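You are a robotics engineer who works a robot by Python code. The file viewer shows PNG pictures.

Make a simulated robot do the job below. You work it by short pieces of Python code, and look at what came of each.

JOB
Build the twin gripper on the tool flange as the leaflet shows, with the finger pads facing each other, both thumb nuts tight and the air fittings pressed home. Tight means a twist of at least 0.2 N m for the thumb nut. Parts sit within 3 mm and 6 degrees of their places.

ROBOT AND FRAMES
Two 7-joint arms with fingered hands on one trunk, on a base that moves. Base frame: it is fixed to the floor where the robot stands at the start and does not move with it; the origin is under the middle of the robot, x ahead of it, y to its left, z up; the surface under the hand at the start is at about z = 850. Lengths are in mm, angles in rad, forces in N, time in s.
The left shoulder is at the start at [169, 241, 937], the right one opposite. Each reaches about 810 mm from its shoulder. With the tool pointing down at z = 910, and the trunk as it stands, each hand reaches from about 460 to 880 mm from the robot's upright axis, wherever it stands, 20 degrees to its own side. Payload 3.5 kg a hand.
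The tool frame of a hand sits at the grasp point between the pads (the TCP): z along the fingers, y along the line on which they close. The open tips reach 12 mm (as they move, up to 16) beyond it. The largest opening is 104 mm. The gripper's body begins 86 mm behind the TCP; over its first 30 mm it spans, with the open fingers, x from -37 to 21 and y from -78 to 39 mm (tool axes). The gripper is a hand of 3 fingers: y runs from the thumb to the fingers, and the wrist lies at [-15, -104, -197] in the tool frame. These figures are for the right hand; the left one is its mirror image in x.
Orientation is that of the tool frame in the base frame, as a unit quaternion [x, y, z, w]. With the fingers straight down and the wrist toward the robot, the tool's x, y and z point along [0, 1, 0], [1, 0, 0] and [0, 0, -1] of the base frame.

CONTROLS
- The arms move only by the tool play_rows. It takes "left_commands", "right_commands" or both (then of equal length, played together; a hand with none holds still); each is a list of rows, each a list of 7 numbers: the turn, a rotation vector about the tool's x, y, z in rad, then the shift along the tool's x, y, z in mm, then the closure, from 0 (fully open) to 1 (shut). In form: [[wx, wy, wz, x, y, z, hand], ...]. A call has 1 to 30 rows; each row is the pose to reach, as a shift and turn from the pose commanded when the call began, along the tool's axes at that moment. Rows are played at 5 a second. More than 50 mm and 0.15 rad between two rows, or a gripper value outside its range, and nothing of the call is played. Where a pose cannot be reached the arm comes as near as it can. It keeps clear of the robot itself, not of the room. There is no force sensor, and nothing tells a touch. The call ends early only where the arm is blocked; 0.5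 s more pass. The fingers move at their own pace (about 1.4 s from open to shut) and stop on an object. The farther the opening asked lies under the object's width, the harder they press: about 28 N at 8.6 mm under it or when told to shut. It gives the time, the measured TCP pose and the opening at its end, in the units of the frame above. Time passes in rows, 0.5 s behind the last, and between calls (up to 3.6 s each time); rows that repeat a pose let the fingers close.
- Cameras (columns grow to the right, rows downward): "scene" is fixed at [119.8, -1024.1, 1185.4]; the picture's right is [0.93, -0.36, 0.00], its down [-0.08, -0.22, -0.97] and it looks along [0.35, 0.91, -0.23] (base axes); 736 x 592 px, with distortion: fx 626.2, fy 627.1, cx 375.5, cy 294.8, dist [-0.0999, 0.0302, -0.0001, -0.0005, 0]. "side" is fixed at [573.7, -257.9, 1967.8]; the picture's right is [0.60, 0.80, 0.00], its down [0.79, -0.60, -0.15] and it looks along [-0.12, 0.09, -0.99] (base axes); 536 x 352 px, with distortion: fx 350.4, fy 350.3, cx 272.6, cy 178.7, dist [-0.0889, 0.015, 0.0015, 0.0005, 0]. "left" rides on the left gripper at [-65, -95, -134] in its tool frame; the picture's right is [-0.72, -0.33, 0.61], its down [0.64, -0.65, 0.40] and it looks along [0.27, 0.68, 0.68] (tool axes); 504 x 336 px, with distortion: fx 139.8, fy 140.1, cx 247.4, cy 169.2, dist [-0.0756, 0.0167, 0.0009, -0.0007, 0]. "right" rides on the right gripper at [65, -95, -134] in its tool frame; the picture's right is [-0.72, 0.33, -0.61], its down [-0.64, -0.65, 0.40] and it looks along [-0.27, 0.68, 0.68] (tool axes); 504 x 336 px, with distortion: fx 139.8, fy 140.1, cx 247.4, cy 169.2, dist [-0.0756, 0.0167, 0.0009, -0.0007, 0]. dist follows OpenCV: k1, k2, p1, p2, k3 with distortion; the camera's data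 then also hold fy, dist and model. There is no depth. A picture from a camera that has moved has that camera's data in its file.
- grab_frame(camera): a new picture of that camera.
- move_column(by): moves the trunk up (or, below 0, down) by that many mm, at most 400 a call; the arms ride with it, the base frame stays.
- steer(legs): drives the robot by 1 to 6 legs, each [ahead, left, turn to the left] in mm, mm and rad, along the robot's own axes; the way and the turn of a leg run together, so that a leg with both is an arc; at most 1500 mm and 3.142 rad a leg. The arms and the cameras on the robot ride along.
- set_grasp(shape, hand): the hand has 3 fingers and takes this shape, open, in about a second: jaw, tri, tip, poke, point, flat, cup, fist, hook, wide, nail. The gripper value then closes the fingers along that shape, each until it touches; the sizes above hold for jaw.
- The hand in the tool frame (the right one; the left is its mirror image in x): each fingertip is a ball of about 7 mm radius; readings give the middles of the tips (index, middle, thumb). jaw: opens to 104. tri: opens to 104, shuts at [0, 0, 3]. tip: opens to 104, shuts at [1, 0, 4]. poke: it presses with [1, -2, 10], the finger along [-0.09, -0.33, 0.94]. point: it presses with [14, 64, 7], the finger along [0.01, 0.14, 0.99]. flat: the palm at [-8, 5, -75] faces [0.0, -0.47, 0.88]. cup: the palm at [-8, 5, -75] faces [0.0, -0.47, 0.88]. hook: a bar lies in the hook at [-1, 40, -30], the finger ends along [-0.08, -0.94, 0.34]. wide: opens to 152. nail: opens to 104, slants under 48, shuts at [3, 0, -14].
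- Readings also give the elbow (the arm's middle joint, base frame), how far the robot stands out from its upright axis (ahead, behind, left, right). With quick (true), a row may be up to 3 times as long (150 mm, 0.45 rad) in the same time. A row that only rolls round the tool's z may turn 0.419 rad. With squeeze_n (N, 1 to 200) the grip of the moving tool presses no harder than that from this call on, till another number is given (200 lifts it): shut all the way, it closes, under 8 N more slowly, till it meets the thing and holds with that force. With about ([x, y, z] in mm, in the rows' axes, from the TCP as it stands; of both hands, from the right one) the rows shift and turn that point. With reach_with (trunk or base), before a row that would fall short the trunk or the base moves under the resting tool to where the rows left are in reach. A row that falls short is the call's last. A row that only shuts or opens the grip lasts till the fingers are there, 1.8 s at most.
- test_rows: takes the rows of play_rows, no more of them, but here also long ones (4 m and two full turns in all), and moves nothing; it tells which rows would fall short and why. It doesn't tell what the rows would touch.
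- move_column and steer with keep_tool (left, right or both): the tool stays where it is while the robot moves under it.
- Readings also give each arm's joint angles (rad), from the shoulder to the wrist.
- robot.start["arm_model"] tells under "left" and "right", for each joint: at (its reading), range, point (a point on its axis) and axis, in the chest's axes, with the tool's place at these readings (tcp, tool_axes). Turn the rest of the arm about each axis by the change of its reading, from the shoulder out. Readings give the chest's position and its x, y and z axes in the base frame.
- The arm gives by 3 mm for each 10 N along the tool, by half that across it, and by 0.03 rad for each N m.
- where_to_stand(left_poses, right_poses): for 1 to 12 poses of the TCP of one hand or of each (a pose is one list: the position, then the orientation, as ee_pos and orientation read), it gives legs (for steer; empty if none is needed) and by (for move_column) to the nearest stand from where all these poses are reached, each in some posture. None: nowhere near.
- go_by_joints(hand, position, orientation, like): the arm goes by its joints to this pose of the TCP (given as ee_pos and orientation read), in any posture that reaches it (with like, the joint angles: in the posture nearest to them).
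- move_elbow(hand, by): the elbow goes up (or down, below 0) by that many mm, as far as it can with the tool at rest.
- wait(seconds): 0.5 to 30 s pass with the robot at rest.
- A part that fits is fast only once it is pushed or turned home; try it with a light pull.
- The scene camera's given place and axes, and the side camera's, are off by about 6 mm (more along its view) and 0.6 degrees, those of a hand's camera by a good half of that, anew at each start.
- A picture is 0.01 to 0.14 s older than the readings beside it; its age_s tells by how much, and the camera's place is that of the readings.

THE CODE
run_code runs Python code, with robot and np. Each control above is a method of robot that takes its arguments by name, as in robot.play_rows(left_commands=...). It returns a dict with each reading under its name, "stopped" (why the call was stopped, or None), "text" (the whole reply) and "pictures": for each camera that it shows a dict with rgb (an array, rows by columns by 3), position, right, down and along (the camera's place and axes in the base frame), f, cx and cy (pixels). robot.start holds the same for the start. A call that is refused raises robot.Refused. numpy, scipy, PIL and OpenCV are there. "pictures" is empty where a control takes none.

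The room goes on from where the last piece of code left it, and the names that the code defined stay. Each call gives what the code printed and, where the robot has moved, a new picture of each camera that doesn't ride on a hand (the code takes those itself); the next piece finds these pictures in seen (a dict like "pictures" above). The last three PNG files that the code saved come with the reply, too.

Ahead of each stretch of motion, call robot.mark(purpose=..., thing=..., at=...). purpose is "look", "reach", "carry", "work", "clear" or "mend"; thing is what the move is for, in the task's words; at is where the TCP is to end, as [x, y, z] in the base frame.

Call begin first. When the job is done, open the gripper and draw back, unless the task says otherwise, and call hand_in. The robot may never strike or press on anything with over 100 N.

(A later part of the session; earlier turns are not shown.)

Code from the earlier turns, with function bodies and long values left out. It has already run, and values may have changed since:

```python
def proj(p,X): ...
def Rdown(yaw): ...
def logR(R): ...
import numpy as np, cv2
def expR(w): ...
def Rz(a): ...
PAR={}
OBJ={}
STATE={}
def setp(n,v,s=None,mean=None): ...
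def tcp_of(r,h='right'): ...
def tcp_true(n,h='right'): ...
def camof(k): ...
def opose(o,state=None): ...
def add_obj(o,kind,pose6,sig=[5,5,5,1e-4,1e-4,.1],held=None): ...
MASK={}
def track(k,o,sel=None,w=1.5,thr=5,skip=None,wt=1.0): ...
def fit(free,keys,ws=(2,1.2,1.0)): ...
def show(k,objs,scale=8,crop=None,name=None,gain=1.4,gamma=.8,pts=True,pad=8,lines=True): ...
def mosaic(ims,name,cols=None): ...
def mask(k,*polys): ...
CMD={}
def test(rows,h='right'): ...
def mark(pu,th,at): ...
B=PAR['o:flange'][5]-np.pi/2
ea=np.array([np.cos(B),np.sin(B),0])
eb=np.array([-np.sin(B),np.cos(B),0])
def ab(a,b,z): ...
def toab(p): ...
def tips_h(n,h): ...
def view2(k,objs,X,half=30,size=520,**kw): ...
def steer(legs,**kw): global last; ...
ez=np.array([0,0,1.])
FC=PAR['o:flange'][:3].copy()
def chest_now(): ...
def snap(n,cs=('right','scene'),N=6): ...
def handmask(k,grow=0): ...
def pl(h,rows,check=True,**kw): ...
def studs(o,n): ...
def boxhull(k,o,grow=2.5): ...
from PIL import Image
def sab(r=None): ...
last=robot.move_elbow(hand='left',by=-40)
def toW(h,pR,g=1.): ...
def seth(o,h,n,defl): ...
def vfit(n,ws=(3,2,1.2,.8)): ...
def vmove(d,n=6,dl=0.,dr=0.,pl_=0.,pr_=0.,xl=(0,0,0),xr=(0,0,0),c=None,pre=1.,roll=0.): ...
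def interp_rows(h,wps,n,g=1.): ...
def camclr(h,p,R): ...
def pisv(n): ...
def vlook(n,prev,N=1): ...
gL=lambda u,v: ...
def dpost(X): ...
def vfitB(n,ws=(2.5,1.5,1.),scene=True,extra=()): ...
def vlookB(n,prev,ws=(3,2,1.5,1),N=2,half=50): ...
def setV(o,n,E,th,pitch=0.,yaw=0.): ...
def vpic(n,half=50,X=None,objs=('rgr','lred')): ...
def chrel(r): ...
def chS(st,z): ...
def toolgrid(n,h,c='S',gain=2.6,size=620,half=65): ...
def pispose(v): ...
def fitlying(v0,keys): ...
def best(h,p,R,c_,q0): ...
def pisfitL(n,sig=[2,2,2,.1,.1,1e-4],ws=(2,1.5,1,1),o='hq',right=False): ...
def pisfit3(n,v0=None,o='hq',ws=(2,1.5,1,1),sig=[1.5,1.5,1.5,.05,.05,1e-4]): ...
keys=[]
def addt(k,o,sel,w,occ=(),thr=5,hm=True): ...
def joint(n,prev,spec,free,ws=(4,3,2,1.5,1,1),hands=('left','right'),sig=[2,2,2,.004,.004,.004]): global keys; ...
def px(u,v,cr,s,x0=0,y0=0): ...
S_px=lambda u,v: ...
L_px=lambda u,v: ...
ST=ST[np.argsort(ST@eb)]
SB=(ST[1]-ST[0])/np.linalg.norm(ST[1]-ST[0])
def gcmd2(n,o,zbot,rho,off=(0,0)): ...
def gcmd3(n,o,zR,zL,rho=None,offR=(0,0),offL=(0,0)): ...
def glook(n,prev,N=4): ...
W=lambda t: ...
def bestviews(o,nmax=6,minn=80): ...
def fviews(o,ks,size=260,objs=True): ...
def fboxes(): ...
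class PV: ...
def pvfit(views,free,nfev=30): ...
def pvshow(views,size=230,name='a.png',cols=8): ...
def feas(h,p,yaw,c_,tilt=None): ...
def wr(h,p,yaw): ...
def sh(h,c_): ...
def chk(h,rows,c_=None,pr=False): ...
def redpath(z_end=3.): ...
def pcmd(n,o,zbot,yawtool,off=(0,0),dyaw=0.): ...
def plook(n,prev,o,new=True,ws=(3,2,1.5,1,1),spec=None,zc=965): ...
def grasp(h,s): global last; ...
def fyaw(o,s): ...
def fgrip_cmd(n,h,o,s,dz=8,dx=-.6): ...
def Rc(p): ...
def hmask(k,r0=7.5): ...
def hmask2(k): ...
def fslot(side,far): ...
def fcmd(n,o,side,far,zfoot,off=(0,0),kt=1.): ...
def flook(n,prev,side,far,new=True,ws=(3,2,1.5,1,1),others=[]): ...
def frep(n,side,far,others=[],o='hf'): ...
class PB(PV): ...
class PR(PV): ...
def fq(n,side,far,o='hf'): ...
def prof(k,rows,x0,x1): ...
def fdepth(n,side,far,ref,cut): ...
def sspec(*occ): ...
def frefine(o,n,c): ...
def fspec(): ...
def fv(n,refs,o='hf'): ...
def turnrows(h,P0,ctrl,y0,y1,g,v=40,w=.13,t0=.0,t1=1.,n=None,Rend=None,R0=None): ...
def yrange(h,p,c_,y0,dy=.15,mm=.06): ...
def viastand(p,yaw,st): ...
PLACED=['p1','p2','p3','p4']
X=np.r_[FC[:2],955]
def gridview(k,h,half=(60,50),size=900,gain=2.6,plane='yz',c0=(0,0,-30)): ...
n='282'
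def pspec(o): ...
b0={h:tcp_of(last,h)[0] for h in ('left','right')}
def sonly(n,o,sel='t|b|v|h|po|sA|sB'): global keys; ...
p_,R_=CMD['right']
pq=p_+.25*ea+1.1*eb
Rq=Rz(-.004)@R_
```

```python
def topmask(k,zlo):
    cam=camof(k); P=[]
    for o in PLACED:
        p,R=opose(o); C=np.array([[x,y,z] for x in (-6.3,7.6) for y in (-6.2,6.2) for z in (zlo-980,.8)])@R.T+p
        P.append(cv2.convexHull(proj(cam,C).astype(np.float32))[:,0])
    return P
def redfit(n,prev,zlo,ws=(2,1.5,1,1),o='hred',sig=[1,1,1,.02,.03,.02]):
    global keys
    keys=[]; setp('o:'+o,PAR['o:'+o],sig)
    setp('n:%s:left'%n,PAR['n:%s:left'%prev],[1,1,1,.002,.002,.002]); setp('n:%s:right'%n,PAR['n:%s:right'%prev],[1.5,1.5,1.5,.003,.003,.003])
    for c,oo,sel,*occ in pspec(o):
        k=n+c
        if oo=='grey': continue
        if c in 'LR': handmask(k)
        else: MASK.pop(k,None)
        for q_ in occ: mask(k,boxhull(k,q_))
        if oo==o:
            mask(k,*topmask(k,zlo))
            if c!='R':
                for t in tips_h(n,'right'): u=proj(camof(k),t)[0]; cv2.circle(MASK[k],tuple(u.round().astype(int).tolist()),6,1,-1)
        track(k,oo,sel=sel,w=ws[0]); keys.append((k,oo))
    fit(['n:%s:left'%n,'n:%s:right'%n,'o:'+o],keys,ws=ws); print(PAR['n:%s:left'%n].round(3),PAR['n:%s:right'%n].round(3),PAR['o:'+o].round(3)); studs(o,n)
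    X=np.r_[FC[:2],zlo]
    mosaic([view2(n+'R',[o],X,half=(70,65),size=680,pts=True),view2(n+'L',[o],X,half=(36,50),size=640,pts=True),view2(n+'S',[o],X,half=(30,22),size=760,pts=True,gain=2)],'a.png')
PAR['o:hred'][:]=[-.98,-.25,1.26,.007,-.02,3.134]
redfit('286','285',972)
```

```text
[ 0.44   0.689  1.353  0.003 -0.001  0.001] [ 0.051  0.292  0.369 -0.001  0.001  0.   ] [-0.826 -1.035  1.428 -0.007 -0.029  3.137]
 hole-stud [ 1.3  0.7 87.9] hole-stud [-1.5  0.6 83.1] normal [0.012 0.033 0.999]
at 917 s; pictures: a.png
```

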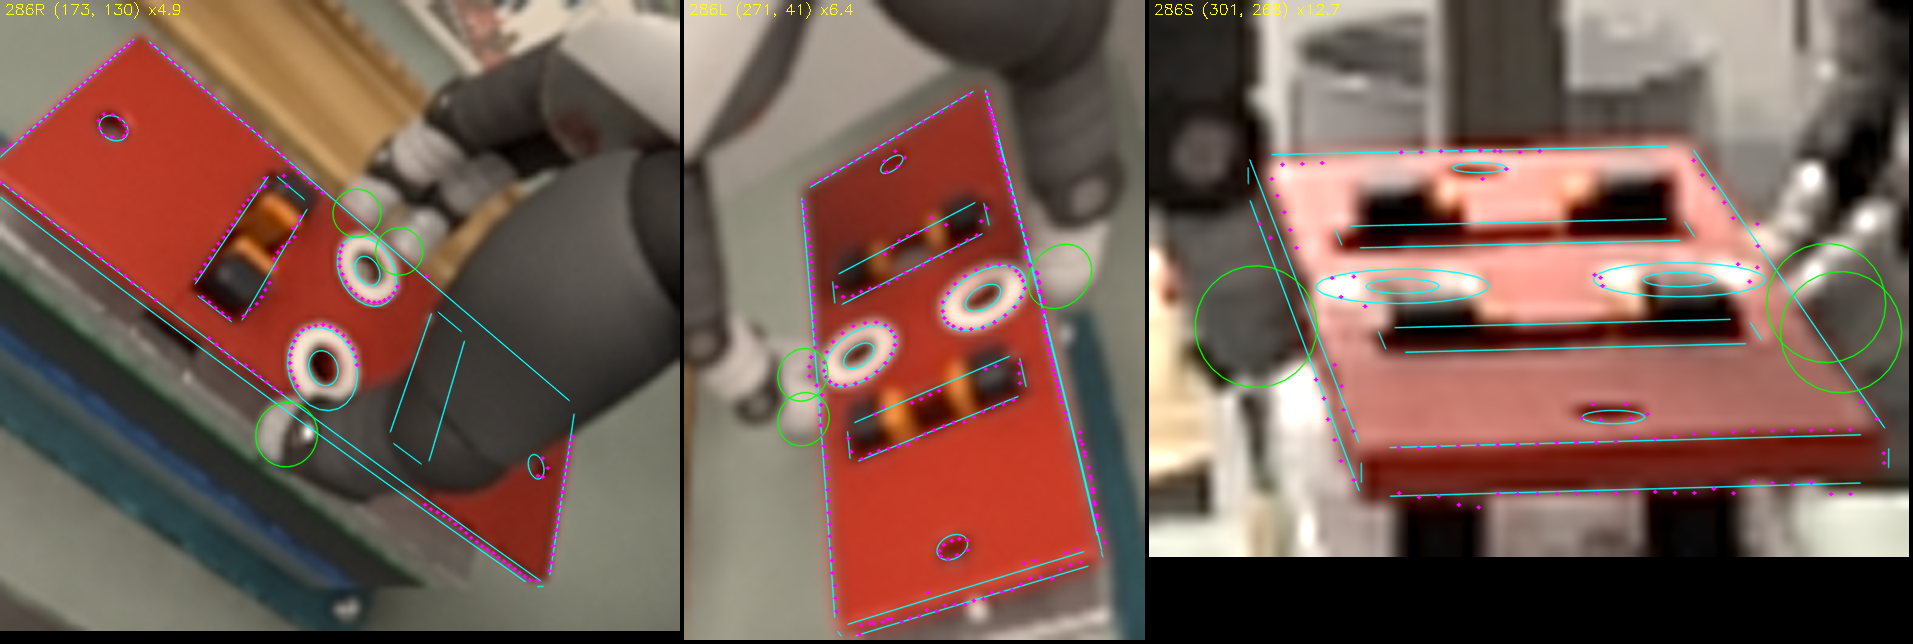

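```python
p,R=opose('hred','286'); tp,tR=tcp_true('286','right'); p_,R_=CMD['right']
dR=Rz(-.007)@expR(np.cross(R[:,2],ez)*.9); c=p-2.6*R[:,2]
pq=p_+(c+dR@(tp-c)-tp)-.2*ea-.55*eb; Rq=dR@R_
pl('right',[(pq-z*ez,Rq,.53) for z in (0,0,1.5,3,4.5,6,8,10.5)])
snap('287',('right','left','scene'),N=4)
redfit('287','286',963)
```

```text
t=918.5 stop=None pos=[ 386.4 -172.5  960.9] yaw=-0.200 tilt=[0.012 0.02 ] gap=51.3 tips=[[9.0, 33.5, 4.0], [-8.7, 32.9, 3.7], [1.0, -34.2, 2.1]]
  q=[1.843, 0.168, -1.796, 2.292, 1.028, -1.747, 2.285] elbow=[380.7, -420.6, 1225.8] chest=[74.6, -141.6, 1192.4] base=[22.2, -138.2, -0.054]
  read-cmd=[ 2.   1.  -0.3] rot=[ 0.002 -0.003 -0.014]
  TEXT: right joints allow a turn about the tool's z of: [0.873, -1.396]
[ 0.29   1.108  1.308  0.001 -0.002  0.001] [ 0.429  0.407  0.683 -0.001  0.001  0.003] [-0.971 -1.577  1.6   -0.006 -0.052  3.119]
 hole-stud [-0.2  0.1 78. ] hole-stud [ 0.7  0.  73.2] normal [-0.002  0.033  1.   ]
at 919 s; pictures: scene, side, a.png
```

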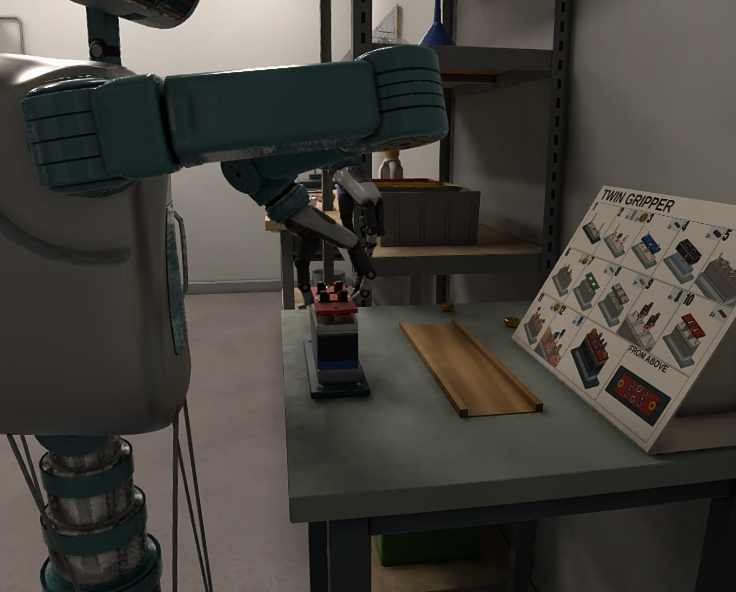

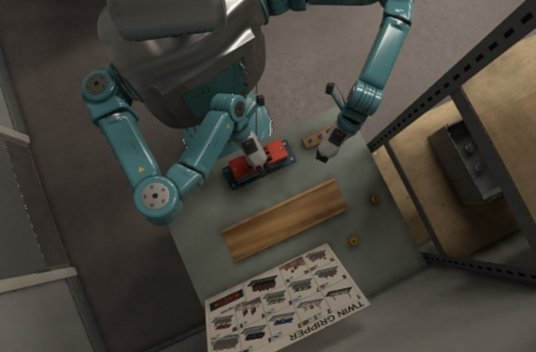

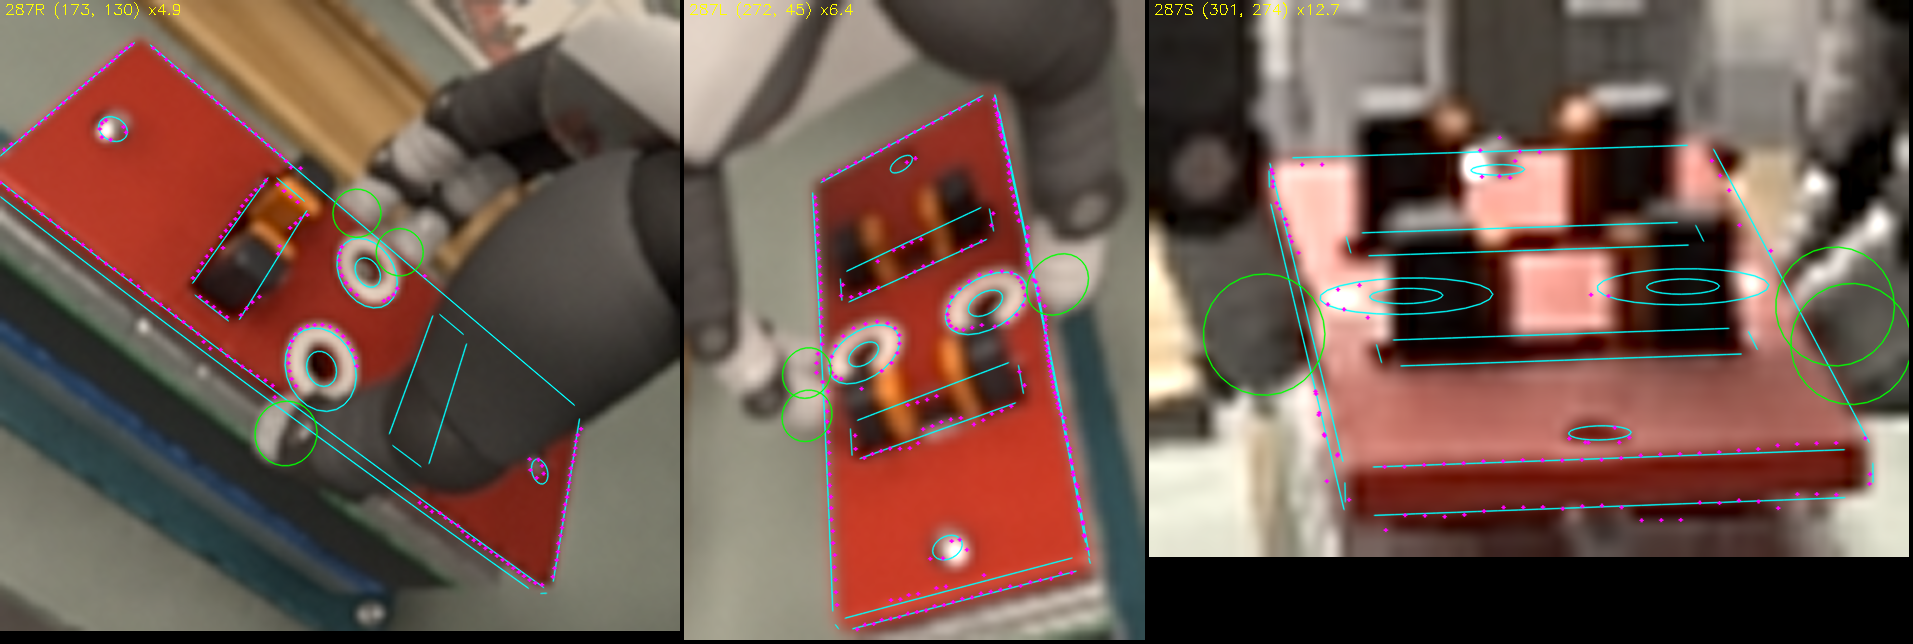

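```python
p_,R_=CMD['right']
pl('right',[(p_-z*ez,R_,.53) for z in (1.5,3.5,5.5,7.5,9.5,11)])
snap('288',('right','left','scene'),N=4)
redfit('288','287',952)
```

```text
t=920.2 stop=None pos=[ 385.8 -171.3  948.5] yaw=-0.200 tilt=[0.012 0.02 ] gap=51.2 tips=[[8.8, 31.8, 4.1], [-8.7, 32.9, 3.7], [0.3, -33.7, 2.5]]
  q=[1.822, 0.161, -1.822, 2.281, 0.997, -1.74, 2.292] elbow=[380.4, -419.2, 1217.4] chest=[73.6, -142.9, 1193.3] base=[22.1, -138.2, -0.054]
  read-cmd=[ 1.4  2.2 -1.7] rot=[ 0.002 -0.003 -0.014]
  TEXT: right joints allow a turn about the tool's z of: [0.873, -1.571]
[ 0.403  1.014  3.     0.004 -0.     0.002] [ 1.614  0.998  1.426 -0.003  0.005  0.002] [-0.837 -1.797  1.458  0.038 -0.03   3.123]
 hole-stud [ 0.6  1.1 66.2] hole-stud [ 1.1  1.1 64.3] normal [-0.042  0.013  0.999]
at 920 s; pictures: scene, side, a.png
```

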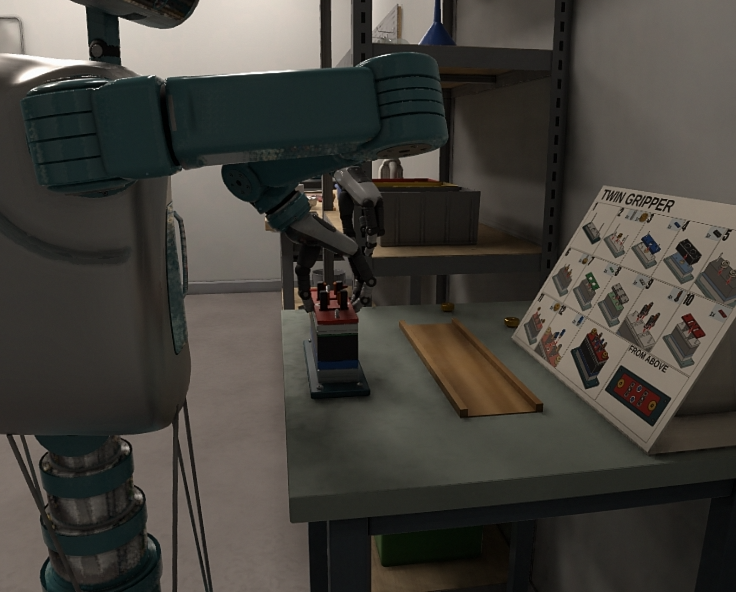

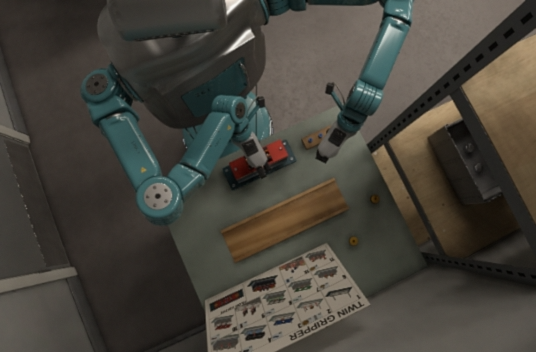

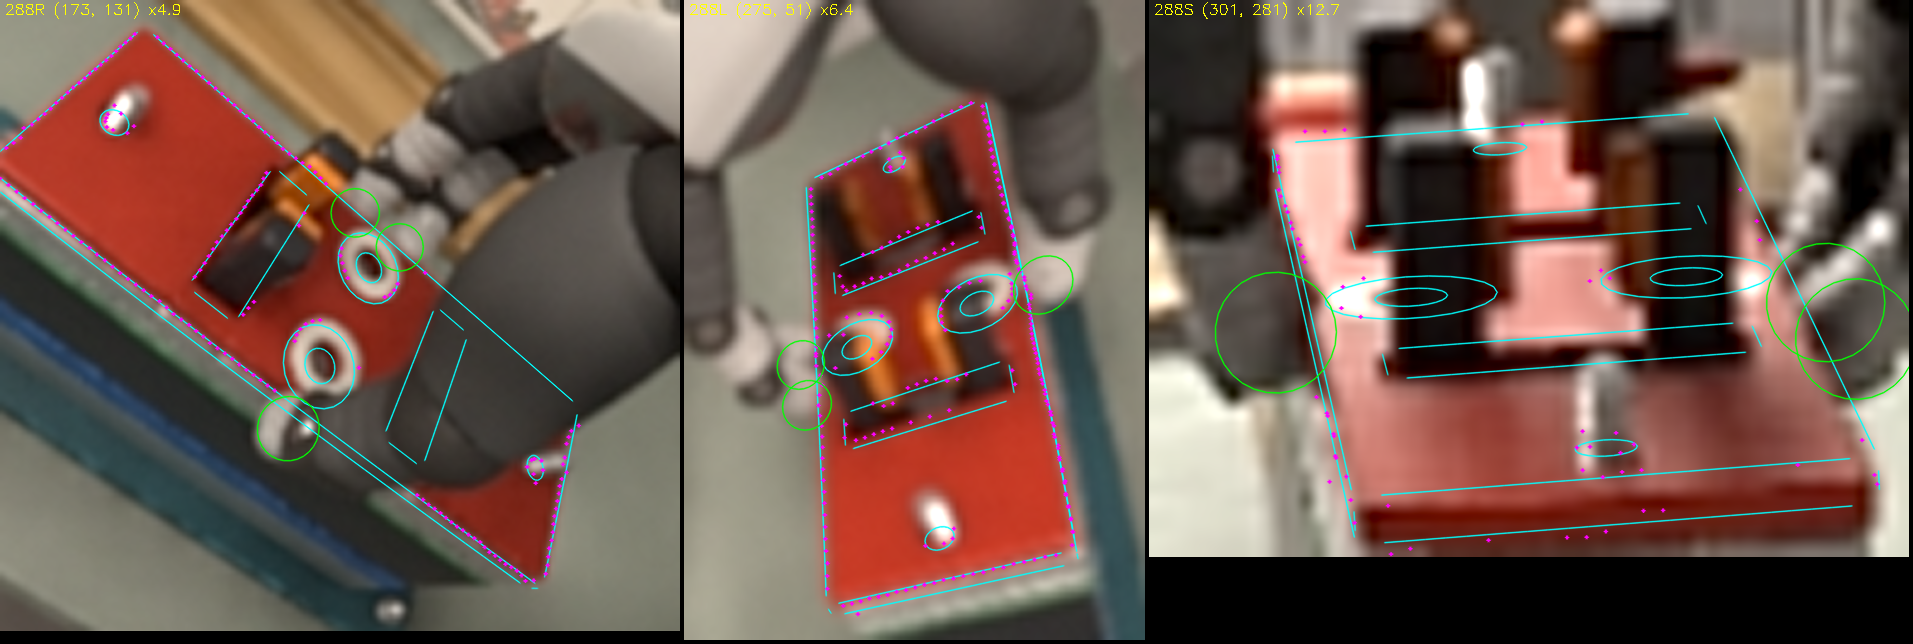

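```python
mosaic([gridview('136S','right',half=(50,44),size=640),gridview('118S','right',half=(50,44),size=640),gridview('89S','left',half=(40,35),size=640)],'a.png')
for n_ in ('136','118','89'): print(STATE[n_]['r']['right_fingertips'],STATE[n_]['r']['left_fingertips'],toab(tcp_true(n_,'right')[0]))
for k in ('nutR','fitR'): print(OBJ[k],PAR.get('d:'+OBJ[k]['kind']))
print(PAR['d:flange'],PAR['d:red'])
```

```text
[[9.2, 21.8, 4.2], [-8.9, 22.6, 3.7], [0.0, -22.8, 3.1]] [[-6.6, 41.0, 3.9], [10.7, 42.2, 4.4], [0.2, -42.6, 2.5]] [ 678.4 -388.1  881.5]
[[3.0, 18.4, -14.3], [-9.0, -3.0, -56.7], [1.8, -22.5, -14.8]] [[-6.6, 41.0, 3.9], [10.7, 42.2, 4.4], [0.2, -42.6, 2.5]] [ 412.4 -118.4  923.2]
[[3.2, 15.0, -12.9], [-9.3, -3.6, -47.2], [3.4, -14.8, -15.3]] [[-9.8, 17.8, 3.9], [9.2, 18.5, 3.8], [-0.3, -22.1, 3.8]] [ 544.7 -432.3 1018.5]
{'kind': 'nut', 'held': None} [14.  13.5  2.6]
{'kind': 'fit', 'held': None} [ 5.959 11.003  1.992]
[170.503  55.495  20.725  17.038   4.321   2.751  82.791 230.192  80.572   8.295] [42.084 13.483 16.077  9.991  4.21 ]
at 920 s; pictures: a.png
```

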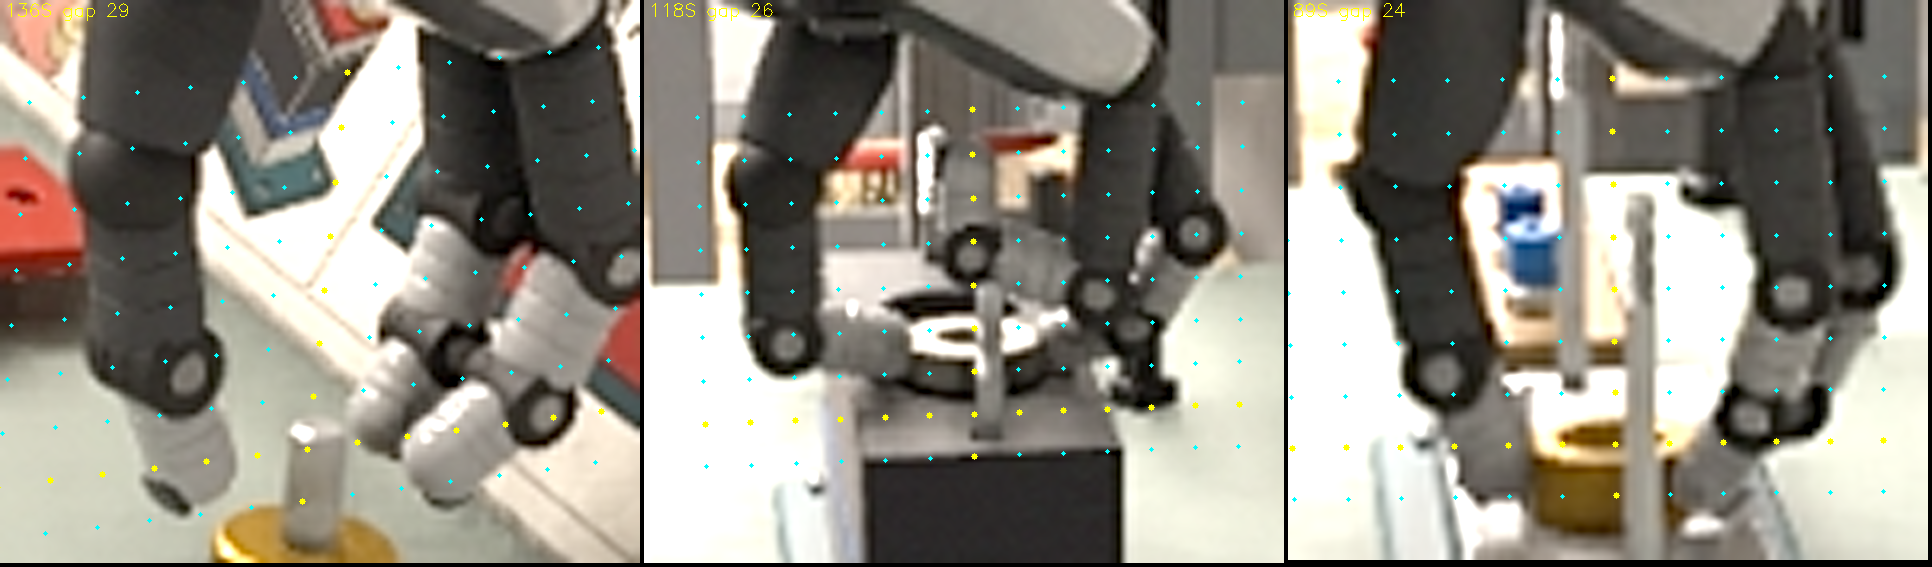

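```python
p_,R_=CMD['right']; W1=ab(455,-225,1022)
r1=[(p_-.8*ez,R_,.53),(p_-.8*ez,R_,.3),(p_+8*ez,R_,.3),(p_+28*ez,R_,.3),(p_+50*ez,R_,.3)]
r2=turnrows('right',r1[-1][0],[p_+85*ez,W1],B,B+1.1,.5,v=32,R0=R_,t0=.1)
rows=r1+r2; chk('right',rows)
mark('clear','red cover plate',W1)
pl('right',rows)
snap('289',('right','left','scene'),N=6); n='289'
setp('o:red',np.r_[FC[:2],951.5,0,0,np.arctan2(SB[1],SB[0])],[.6,.6,1.5,.01,.01,.005])
def sspec(*occ): 
    return [('R','red','t|h|po',*occ),('R','flange','Bt|Bb','grey','black','red',*occ),('R','holder','t'),('R','nutL','ot|in|ob|os'),('R','nutR','ot|in|ob|os'),('L','red','t|h|po',*occ),('L','flange','Bt|Bb','grey','black','red',*occ),('L','holder','t'),('L','nutL','ot|in|ob|os')]
setp('n:289:left',PAR['n:285:left'],[2,2,2,.004,.004,.004]); setp('n:289:right',PAR['n:257:right'],[3,3,3,.005,.005,.005])
joint(n,None,sspec(*PLACED)+[('S','red','t|b|v',*PLACED)],['red'],ws=(3,2,1.5,1,1)); print(toab(PAR['o:red'][:3]),PAR['o:red'][3:])
X=np.r_[FC[:2],950]
mosaic([view2(n+c_,['red'],X,half=hh,size=620,pts=False,gain=1.6) for c_,hh in (('R',55),('L',48))]+[view2(n+'S',[],X,half=32,size=620,gain=2)],'a.png')
```

```text
right 16 steps [22.    0.12] err 2.4 marg 0.00 shelf 341 q [ 1.62  1.15 -1.35  2.4   1.43 -1.08  0.36] elbow [ 351. -594. 1184.]
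TEST: right hand would fall short: row 12 (row 12: joint 4 at its end (1 is at the shoulder); short by 16.0 mm and 0.122 rad; another posture of the arm reaches the last pose; with reach_with the robot looks for a place from which the rows are in reach)
Traceback (most recent call last):
  File "code625", line 6, in <module>
    pl('right',rows)
    ~~^^^^^^^^^^^^^^
  File "code187", line 24, in pl
    r=play(rows,check=check,quiet=True,**kw) if h=='right' else play(None,left=rows,check=check,quiet=True,**kw); brief(last,h); return r
      ~~~~^^^^^^^^^^^^^^^^^^^^^^^^^^^^^^^^^^
  File "code21", line 25, in play
    if rows is not None and check and not test(rows): raise RuntimeError('not in reach')
                                                      ^^^^^^^^^^^^^^^^^^^^^^^^^^^^^^^^^^
RuntimeError: not in reach
at 920 s; pictures: scene, side
```

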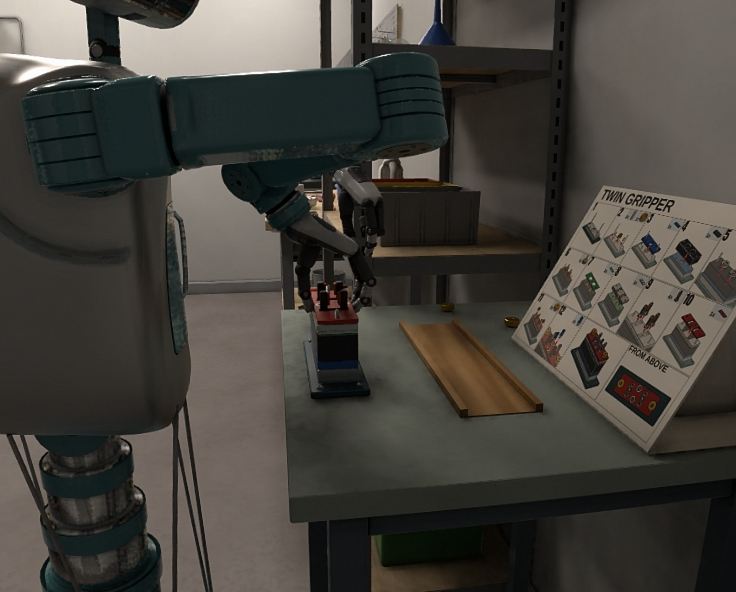

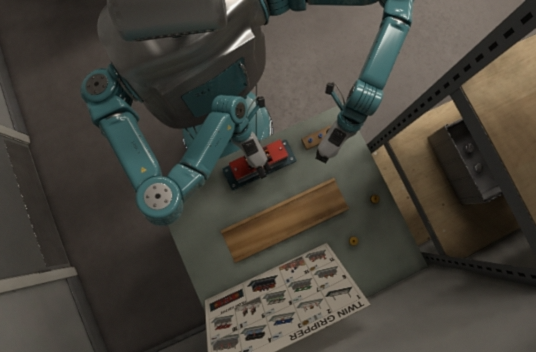

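```python
W1=ab(485,-215,1015)
r2=turnrows('right',r1[-1][0],[p_+75*ez+10*ea,ab(490,-120,1018),W1],B,B+1.15,.5,v=32,R0=R_,t0=.1)
rows=r1+r2; chk('right',rows)
mark('clear','red cover plate',W1)
pl('right',rows)
snap('289',('right','left','scene'),N=6); n='289'
setp('o:red',np.r_[FC[:2],951.5,0,0,np.arctan2(SB[1],SB[0])],[.6,.6,1.5,.01,.01,.005])
def sspec(*occ): 
    return [('R','red','t|h|po',*occ),('R','flange','Bt|Bb','grey','black','red',*occ),('R','holder','t'),('R','nutL','ot|in|ob|os'),('R','nutR','ot|in|ob|os'),('L','red','t|h|po',*occ),('L','flange','Bt|Bb','grey','black','red',*occ),('L','holder','t'),('L','nutL','ot|in|ob|os')]
setp('n:289:left',PAR['n:285:left'],[2,2,2,.004,.004,.004]); setp('n:289:right',PAR['n:257:right'],[3,3,3,.005,.005,.005])
joint(n,None,sspec(*PLACED)+[('S','red','t|b|v',*PLACED)],['red'],ws=(3,2,1.5,1,1)); print(toab(PAR['o:red'][:3]),PAR['o:red'][3:])
X=np.r_[FC[:2],950]
mosaic([view2(n+c_,['red'],X,half=hh,size=620,pts=False,gain=1.6) for c_,hh in (('R',55),('L',48))]+[view2(n+'S',[],X,half=32,size=620,gain=2)],'a.png')
```

```text
right 16 steps [22.    0.12] err 0.0 marg 0.15 shelf 340 q [ 1.58  1.07 -1.34  2.26  1.46 -1.07  0.22] elbow [ 367. -579. 1176.]
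t=924.8 stop=None pos=[ 427.2 -311.1 1014.1] yaw=0.923 tilt=[0.003 0.009] gap=51.6 tips=[[8.2, 32.3, 4.1], [-9.0, 33.2, 4.2], [0.3, -33.7, 2.5]]
  q=[1.897, 1.087, -1.738, 2.276, 1.482, -0.876, 0.267] elbow=[228.8, -644.3, 1222.1] chest=[71.9, -141.2, 1198.1] base=[22.2, -138.2, -0.054]
  read-cmd=[-0.9  2.2 -0.9] rot=[ 0.009 -0.003 -0.012]
  TEXT: right joints allow a turn about the tool's z of: [2.443, -3.316]
left n [-0.072 -1.808  2.433  0.01  -0.001  0.002] true-cmd [ 0.9 -3.1  2.7]
right n [-1.326 -2.29   0.489 -0.    -0.003 -0.003] true-cmd [-2.6 -0.5 -0.7]
[413.4 -85.5 951. ] [0.001 0.011 1.358]
at 925 s; pictures: scene, side, a.png
```

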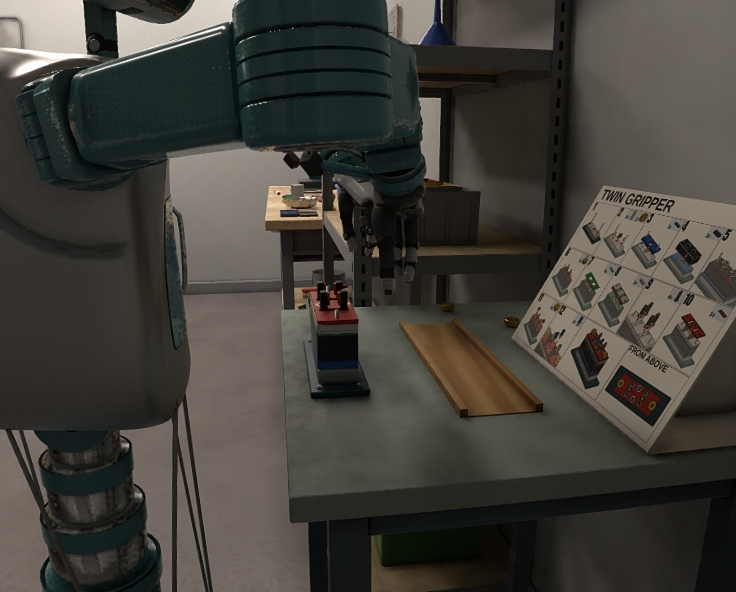

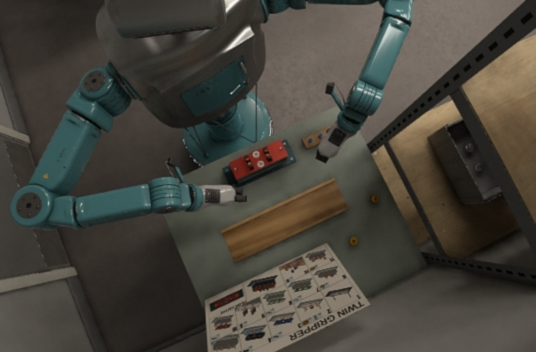

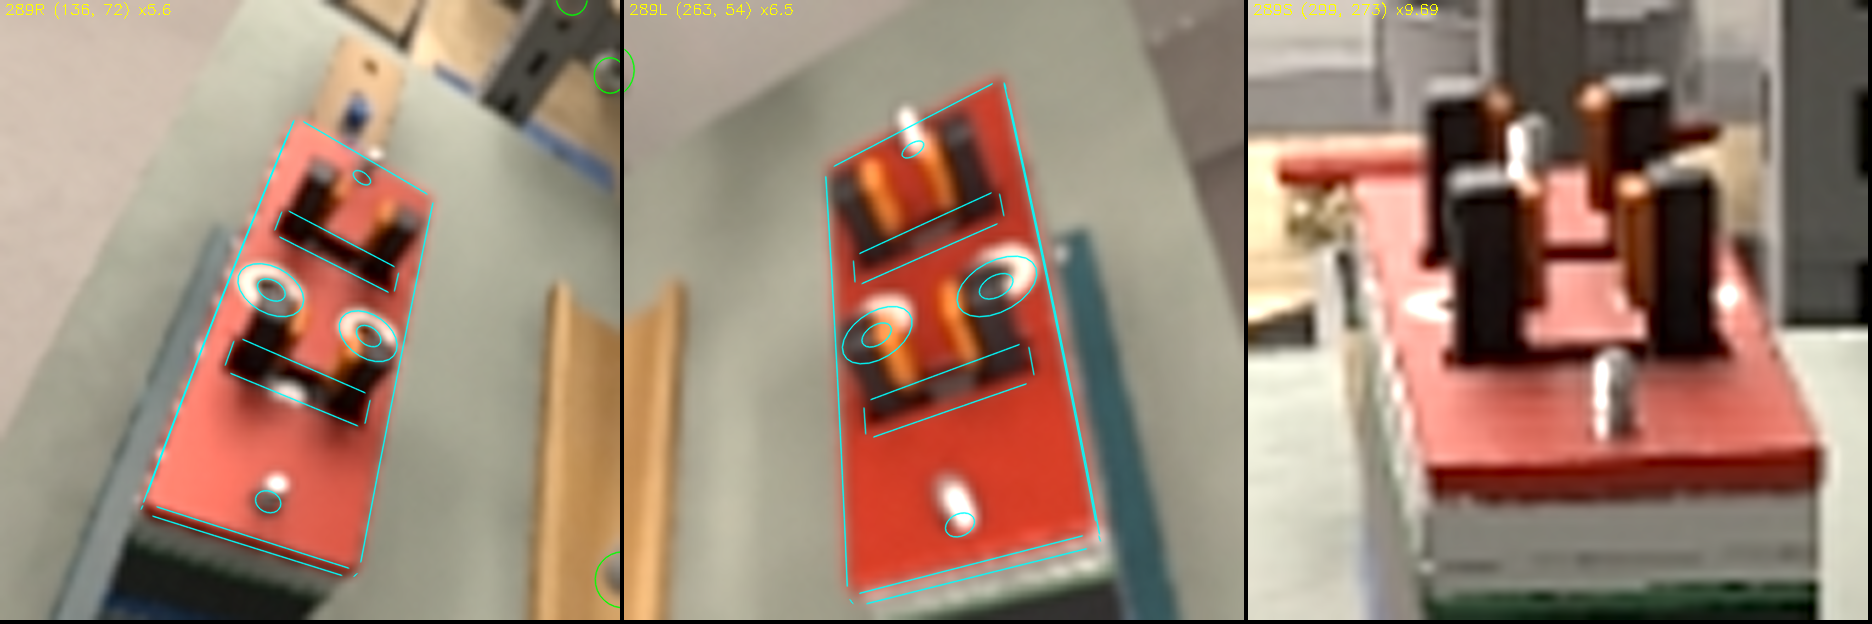

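```python
snap('290',('scene','side'),N=16)
ims=[view2('290S',[],PAR['o:'+o][:3]-6*ez,half=13,size=460,gain=2.6,lines=False) for o in ('nutL','nutR')]
ims+=[view2('290S',[o],PAR['o:'+o][:3]-6*ez,half=13,size=460,gain=2.6,pts=False) for o in ('nutL','nutR')]
ims+=[view2(k,[],PAR['o:'+o][:3]-6*ez,half=hh,size=460,gain=2.2,lines=False) for k,o,hh in (('274R','nutL',20),('274R','nutR',22),('265L','nutL',40),('259L','nutL',14))]
mosaic(ims,'a.png',4)
im=Image.open('leaf.png').convert('RGB'); Image.fromarray(np.array(im)[810:1170,20:1130]).resize((1998,648),Image.BICUBIC).save('b.png')
```

```text
at 925 s; pictures: a.png, b.png
```

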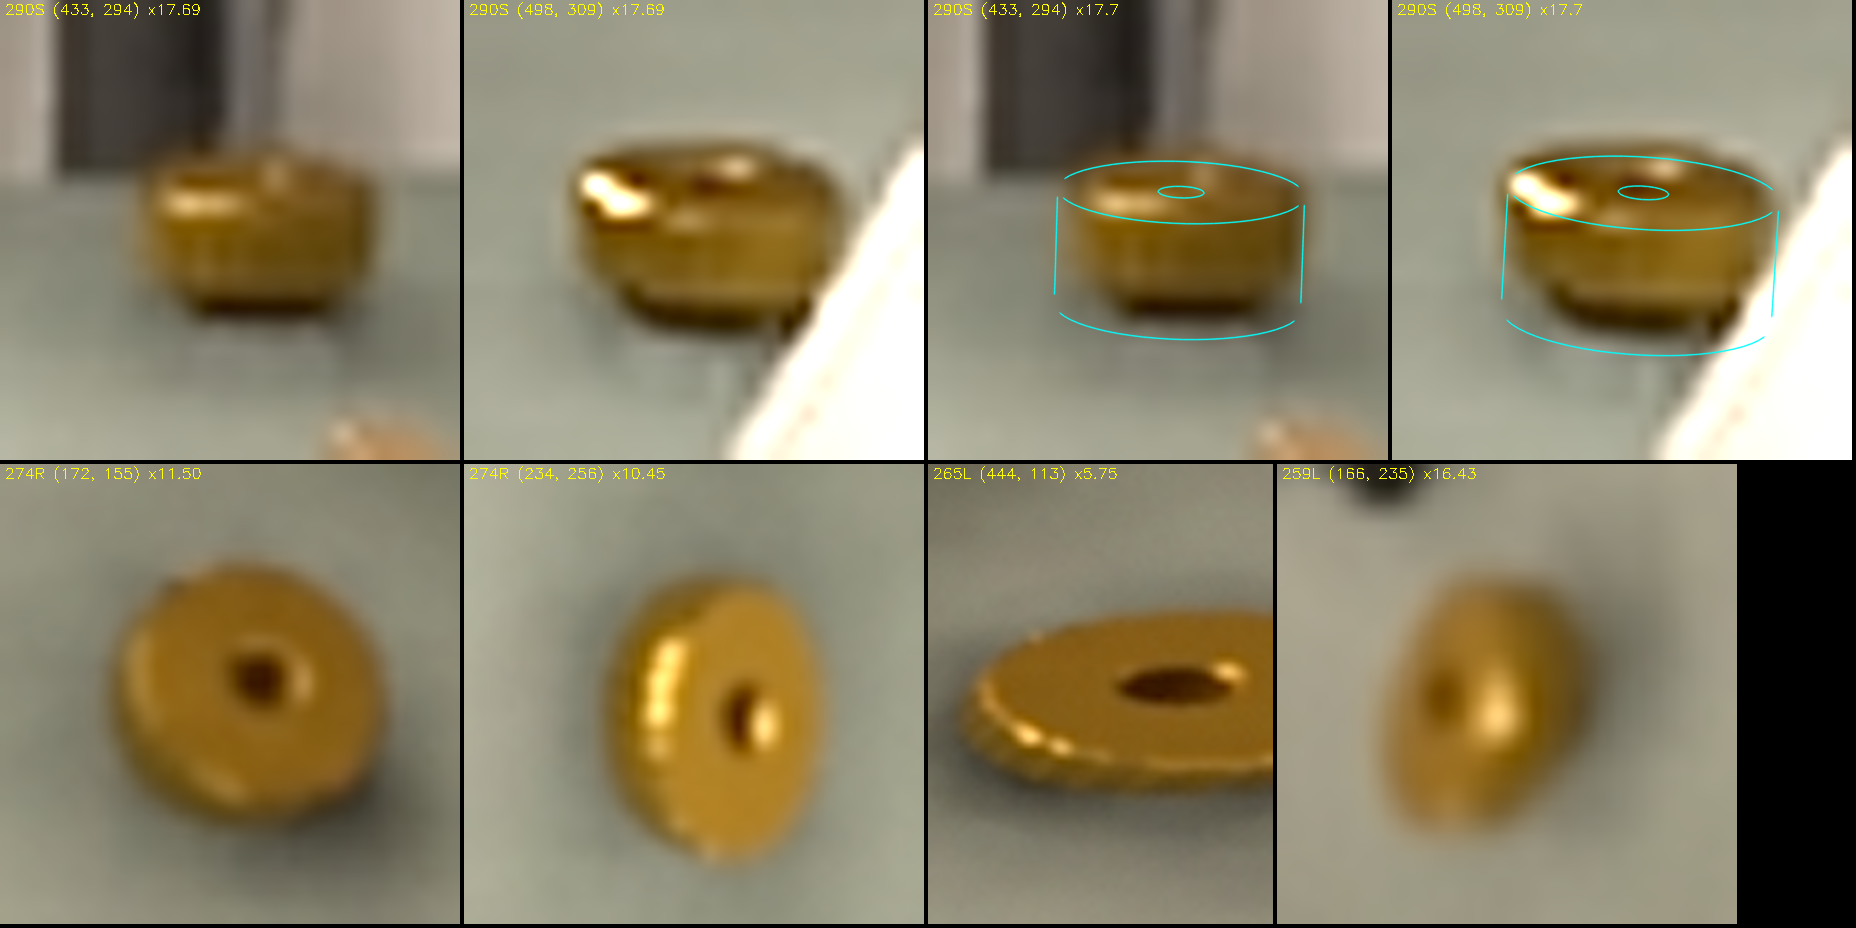

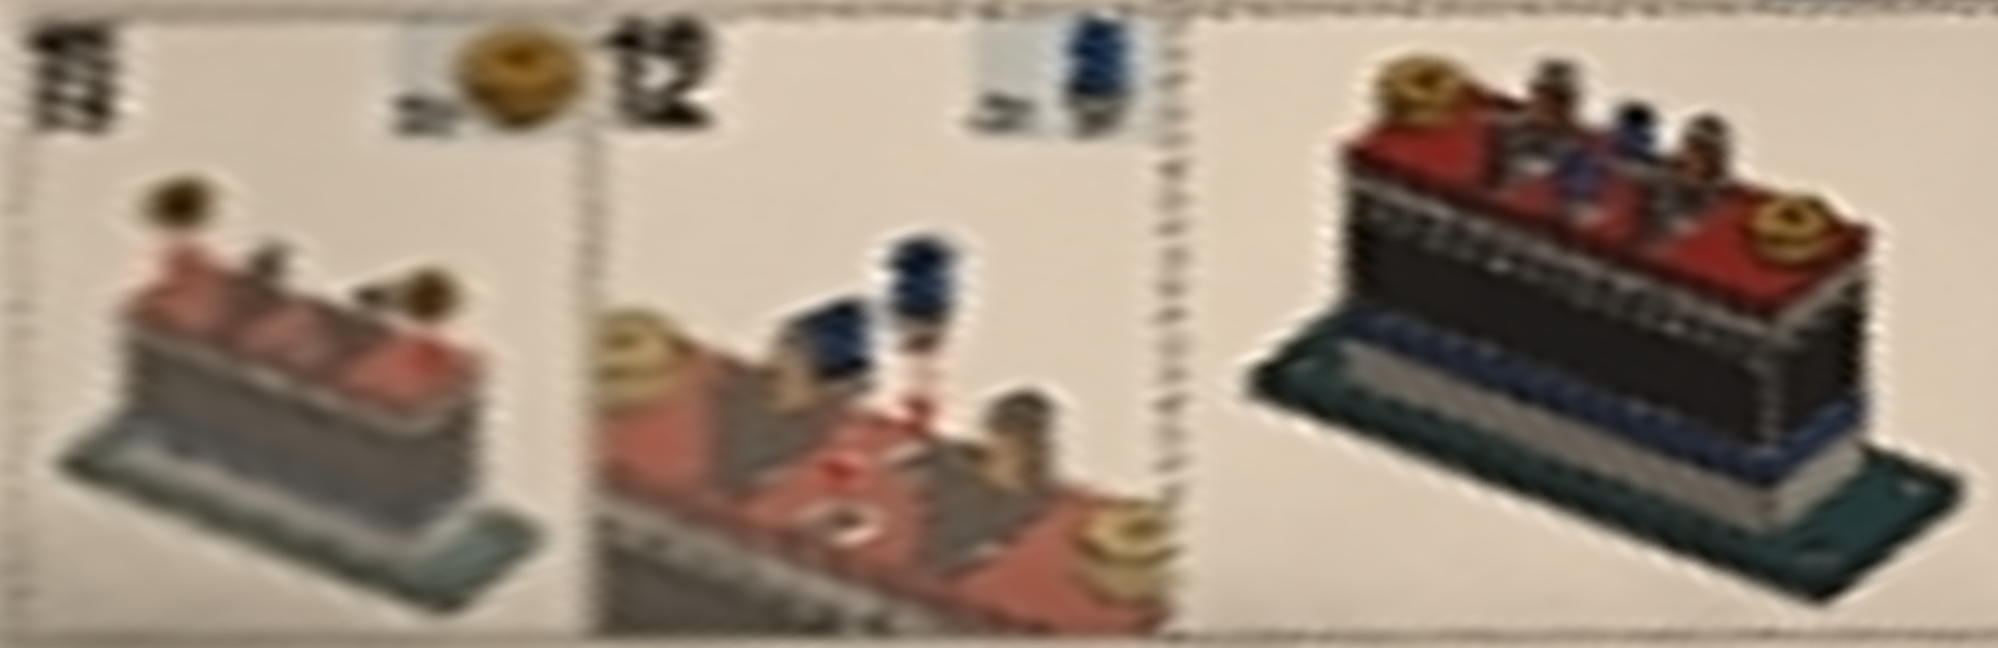

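```python
c_=chest_now(); print(sab(),c_[0])
nL=PAR['o:nutL'][:3]; nR=PAR['o:nutR'][:3]
print('nutL',[(y,feas('left',nL,y,c_)) for y in (.4,.6,.8,1.,1.2)])
print('nutR',[(y,feas('left',nR,y,c_)) for y in (-.4,-.2,0,.2,.4)])
for i in (0,1): print('stud',i,yrange('left',np.r_[ST[i][:2],965],c_,-1.6),[(y,feas('left',np.r_[ST[i][:2],965],y,c_)) for y in (-.7,-.3,0,.3,.7)])
pq=nL+24*ez
rows=turnrows('left',CMD['left'][0],[ab(560,100,1000),pq+70*ez-20*eb,pq],B-.97,B+.9,.62,R0=CMD['left'][1],t1=.8,w=.13); chk('left',rows,pr=True); print(test(rows,'left'))
```

```text
[  51.1   -130.3      0.162] [  71.9 -141.2 1198.1]
nutL [(0.4, '0.9/19 '), (0.6, '0.8/30 '), (0.8, '0.7/37 '), (1.0, '0.6/41 '), (1.2, '0.5/42 ')]
nutR [(-0.4, '  --  '), (-0.2, '  --  '), (0, '  --  '), (0.2, '  --  '), (0.4, '  --  ')]
stud 0 [-3.4, 0.6] [(-0.7, '0.4/90 '), (-0.3, '0.4/111'), (0, '0.3/142'), (0.3, '0.2/176'), (0.7, '0.1/215')]
stud 1 [-4.3, 1.1] [(-0.7, '0.1/128'), (-0.3, '0.1/122'), (0, '0.1/95 '), (0.3, '0.1/86 '), (0.7, '0.3/105')]
   [ 485.   97. 1002.] [ 1.81  0.99 -1.68  2.01  1.66 -0.88 -0.07] 0.0 0.5 [ 230.  381. 1212.] 67
   [ 500.   99. 1001.] [ 1.7   0.97 -1.56  2.    1.51 -0.94  0.11] 0.0 0.51 [ 236.  378. 1195.] 69
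   [514. 102. 999.] [ 1.63  0.94 -1.48  1.99  1.39 -0.99  0.28] 0.0 0.52 [ 241.  374. 1184.] 69
   [528. 107. 997.] [ 1.59  0.91 -1.43  1.97  1.27 -1.05  0.43] 0.0 0.54 [ 248.  370. 1175.] 70
   [541. 112. 994.] [ 1.55  0.88 -1.4   1.95  1.17 -1.1   0.57] 0.0 0.56 [ 255.  364. 1168.] 68
   [554. 117. 991.] [ 1.53  0.85 -1.38  1.92  1.09 -1.16  0.7 ] 0.0 0.59 [ 263.  358. 1163.] 67
   [567. 123. 987.] [ 1.52  0.81 -1.37  1.89  1.01 -1.21  0.83] 0.0 0.62 [ 271.  351. 1160.] 65
   [580. 130. 982.] [ 1.52  0.77 -1.38  1.85  0.95 -1.26  0.95] 0.0 0.67 [ 280.  344. 1157.] 62
   [592. 137. 978.] [ 1.52  0.73 -1.4   1.8   0.89 -1.32  1.07] 0.0 0.69 [ 288.  335. 1156.] 59
   [604. 144. 972.] [ 1.53  0.69 -1.42  1.74  0.85 -1.36  1.17] 0.0 0.64 [ 298.  326. 1156.] 55
   [615. 151. 966.] [ 1.54  0.64 -1.44  1.67  0.83 -1.41  1.28] 0.0 0.6 [ 307.  316. 1156.] 52
   [626. 159. 959.] [ 1.54  0.6  -1.47  1.59  0.81 -1.45  1.38] 0.0 0.56 [ 317.  304. 1156.] 48
   [636. 167. 952.] [ 1.55  0.54 -1.49  1.49  0.8  -1.48  1.47] 0.0 0.53 [ 326.  292. 1156.] 42
   [645. 174. 943.] [ 1.55  0.49 -1.51  1.39  0.79 -1.51  1.55] 0.0 0.5 [ 335.  278. 1155.] 37
   [653. 182. 934.] [ 1.55  0.43 -1.53  1.28  0.79 -1.53  1.62] 0.0 0.48 [ 343.  263. 1152.] 35
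   [660. 190. 923.] [ 1.53  0.42 -1.53  1.22  0.78 -1.49  1.6 ] 0.0 0.52 [ 344.  260. 1146.] 33
   [665. 196. 911.] [ 1.5   0.41 -1.51  1.17  0.76 -1.45  1.57] 0.0 0.55 [ 344.  257. 1139.] 32
   [668. 202. 898.] [ 1.47  0.4  -1.49  1.13  0.73 -1.43  1.55] 0.0 0.58 [ 343.  254. 1130.] 32
   [668. 204. 891.] [ 1.44  0.4  -1.47  1.12  0.7  -1.42  1.54] 0.0 0.59 [ 342.  254. 1123.] 33
left 19 steps [14.75  0.13] err 0.0 marg 0.48 shelf 32 q [ 1.44  0.4  -1.47  1.12  0.7  -1.42  1.54] elbow [ 342.  254. 1123.]
True
at 925 s; pictures: scene, side
```

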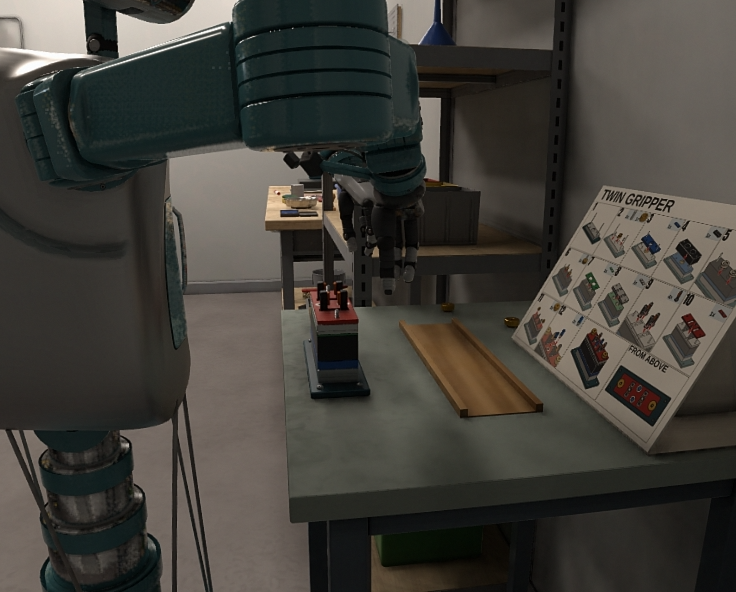

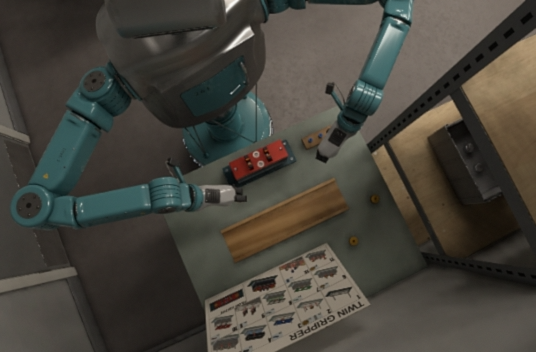

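```python
mark('reach','thumb nut',nL)
grasp('left','tri')
pq=nL+24*ez+np.array([1,1,-2.]); Rq=expR([-.025,0,0])@Rdown(B+.9)
rows=turnrows('left',CMD['left'][0],[ab(560,100,1000),pq+70*ez-20*eb,pq],B-.97,B+.9,.58,R0=CMD['left'][1],Rend=Rq,t1=.8,w=.135); chk('left',rows)
pl('left',rows)
snap('291',('left','right','scene'),N=6); n='291'
setp('n:291:left',np.array([-1,0,1,.005,0,.002]),[3,3,2,.008,.008,.005]); setp('n:291:right',PAR['n:289:right'],[1,1,1,.002,.002,.002])
PAR['d:nut'][:]=[14,9.5,3.2]
for o in ('nutL','nutR'): PAR['o:'+o][2]=867.2
mosaic([show(n+'L',['nutL','nutR','holder'],2,crop=(0,0,504,336),pts=False),view2(n+'L',['nutL'],nL,half=30,size=450,pts=False,gain=1.8),view2(n+'S',['nutL'],nL+15*ez,half=30,size=450,pts=False,gain=2.4)],'a.png')
```

```text
925.7 [[-7.9, 53.6, 4.2], [8.9, 51.2, 4.1], [0.0, -58.0, 1.6]]
left 19 steps [14.86  0.13] err 0.0 marg 0.49 shelf 31 q [ 1.43  0.41 -1.45  1.12  0.71 -1.4   1.54] elbow [ 340.  256. 1121.]
t=930.7 stop=None pos=[697.5  60.  886.4] yaw=0.691 tilt=[-0.007 -0.005] gap=43.8 tips=[[-9.7, 29.3, 3.9], [8.1, 29.3, 3.4], [0.0, -29.9, 2.8]]
  q=[1.723, 0.353, -2.04, 1.101, 1.119, -1.175, 1.716] elbow=[398.8, 163.5, 1188.7] chest=[72.1, -141.2, 1198.0] base=[22.2, -138.2, -0.054]
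  read-cmd=[ 0.   1.7 -2.2] rot=[0.019 0.007 0.005]
  TEXT: left joints allow a turn about the tool's z of: [1.047, -0.524]
at 931 s; pictures: scene, side, a.png
```

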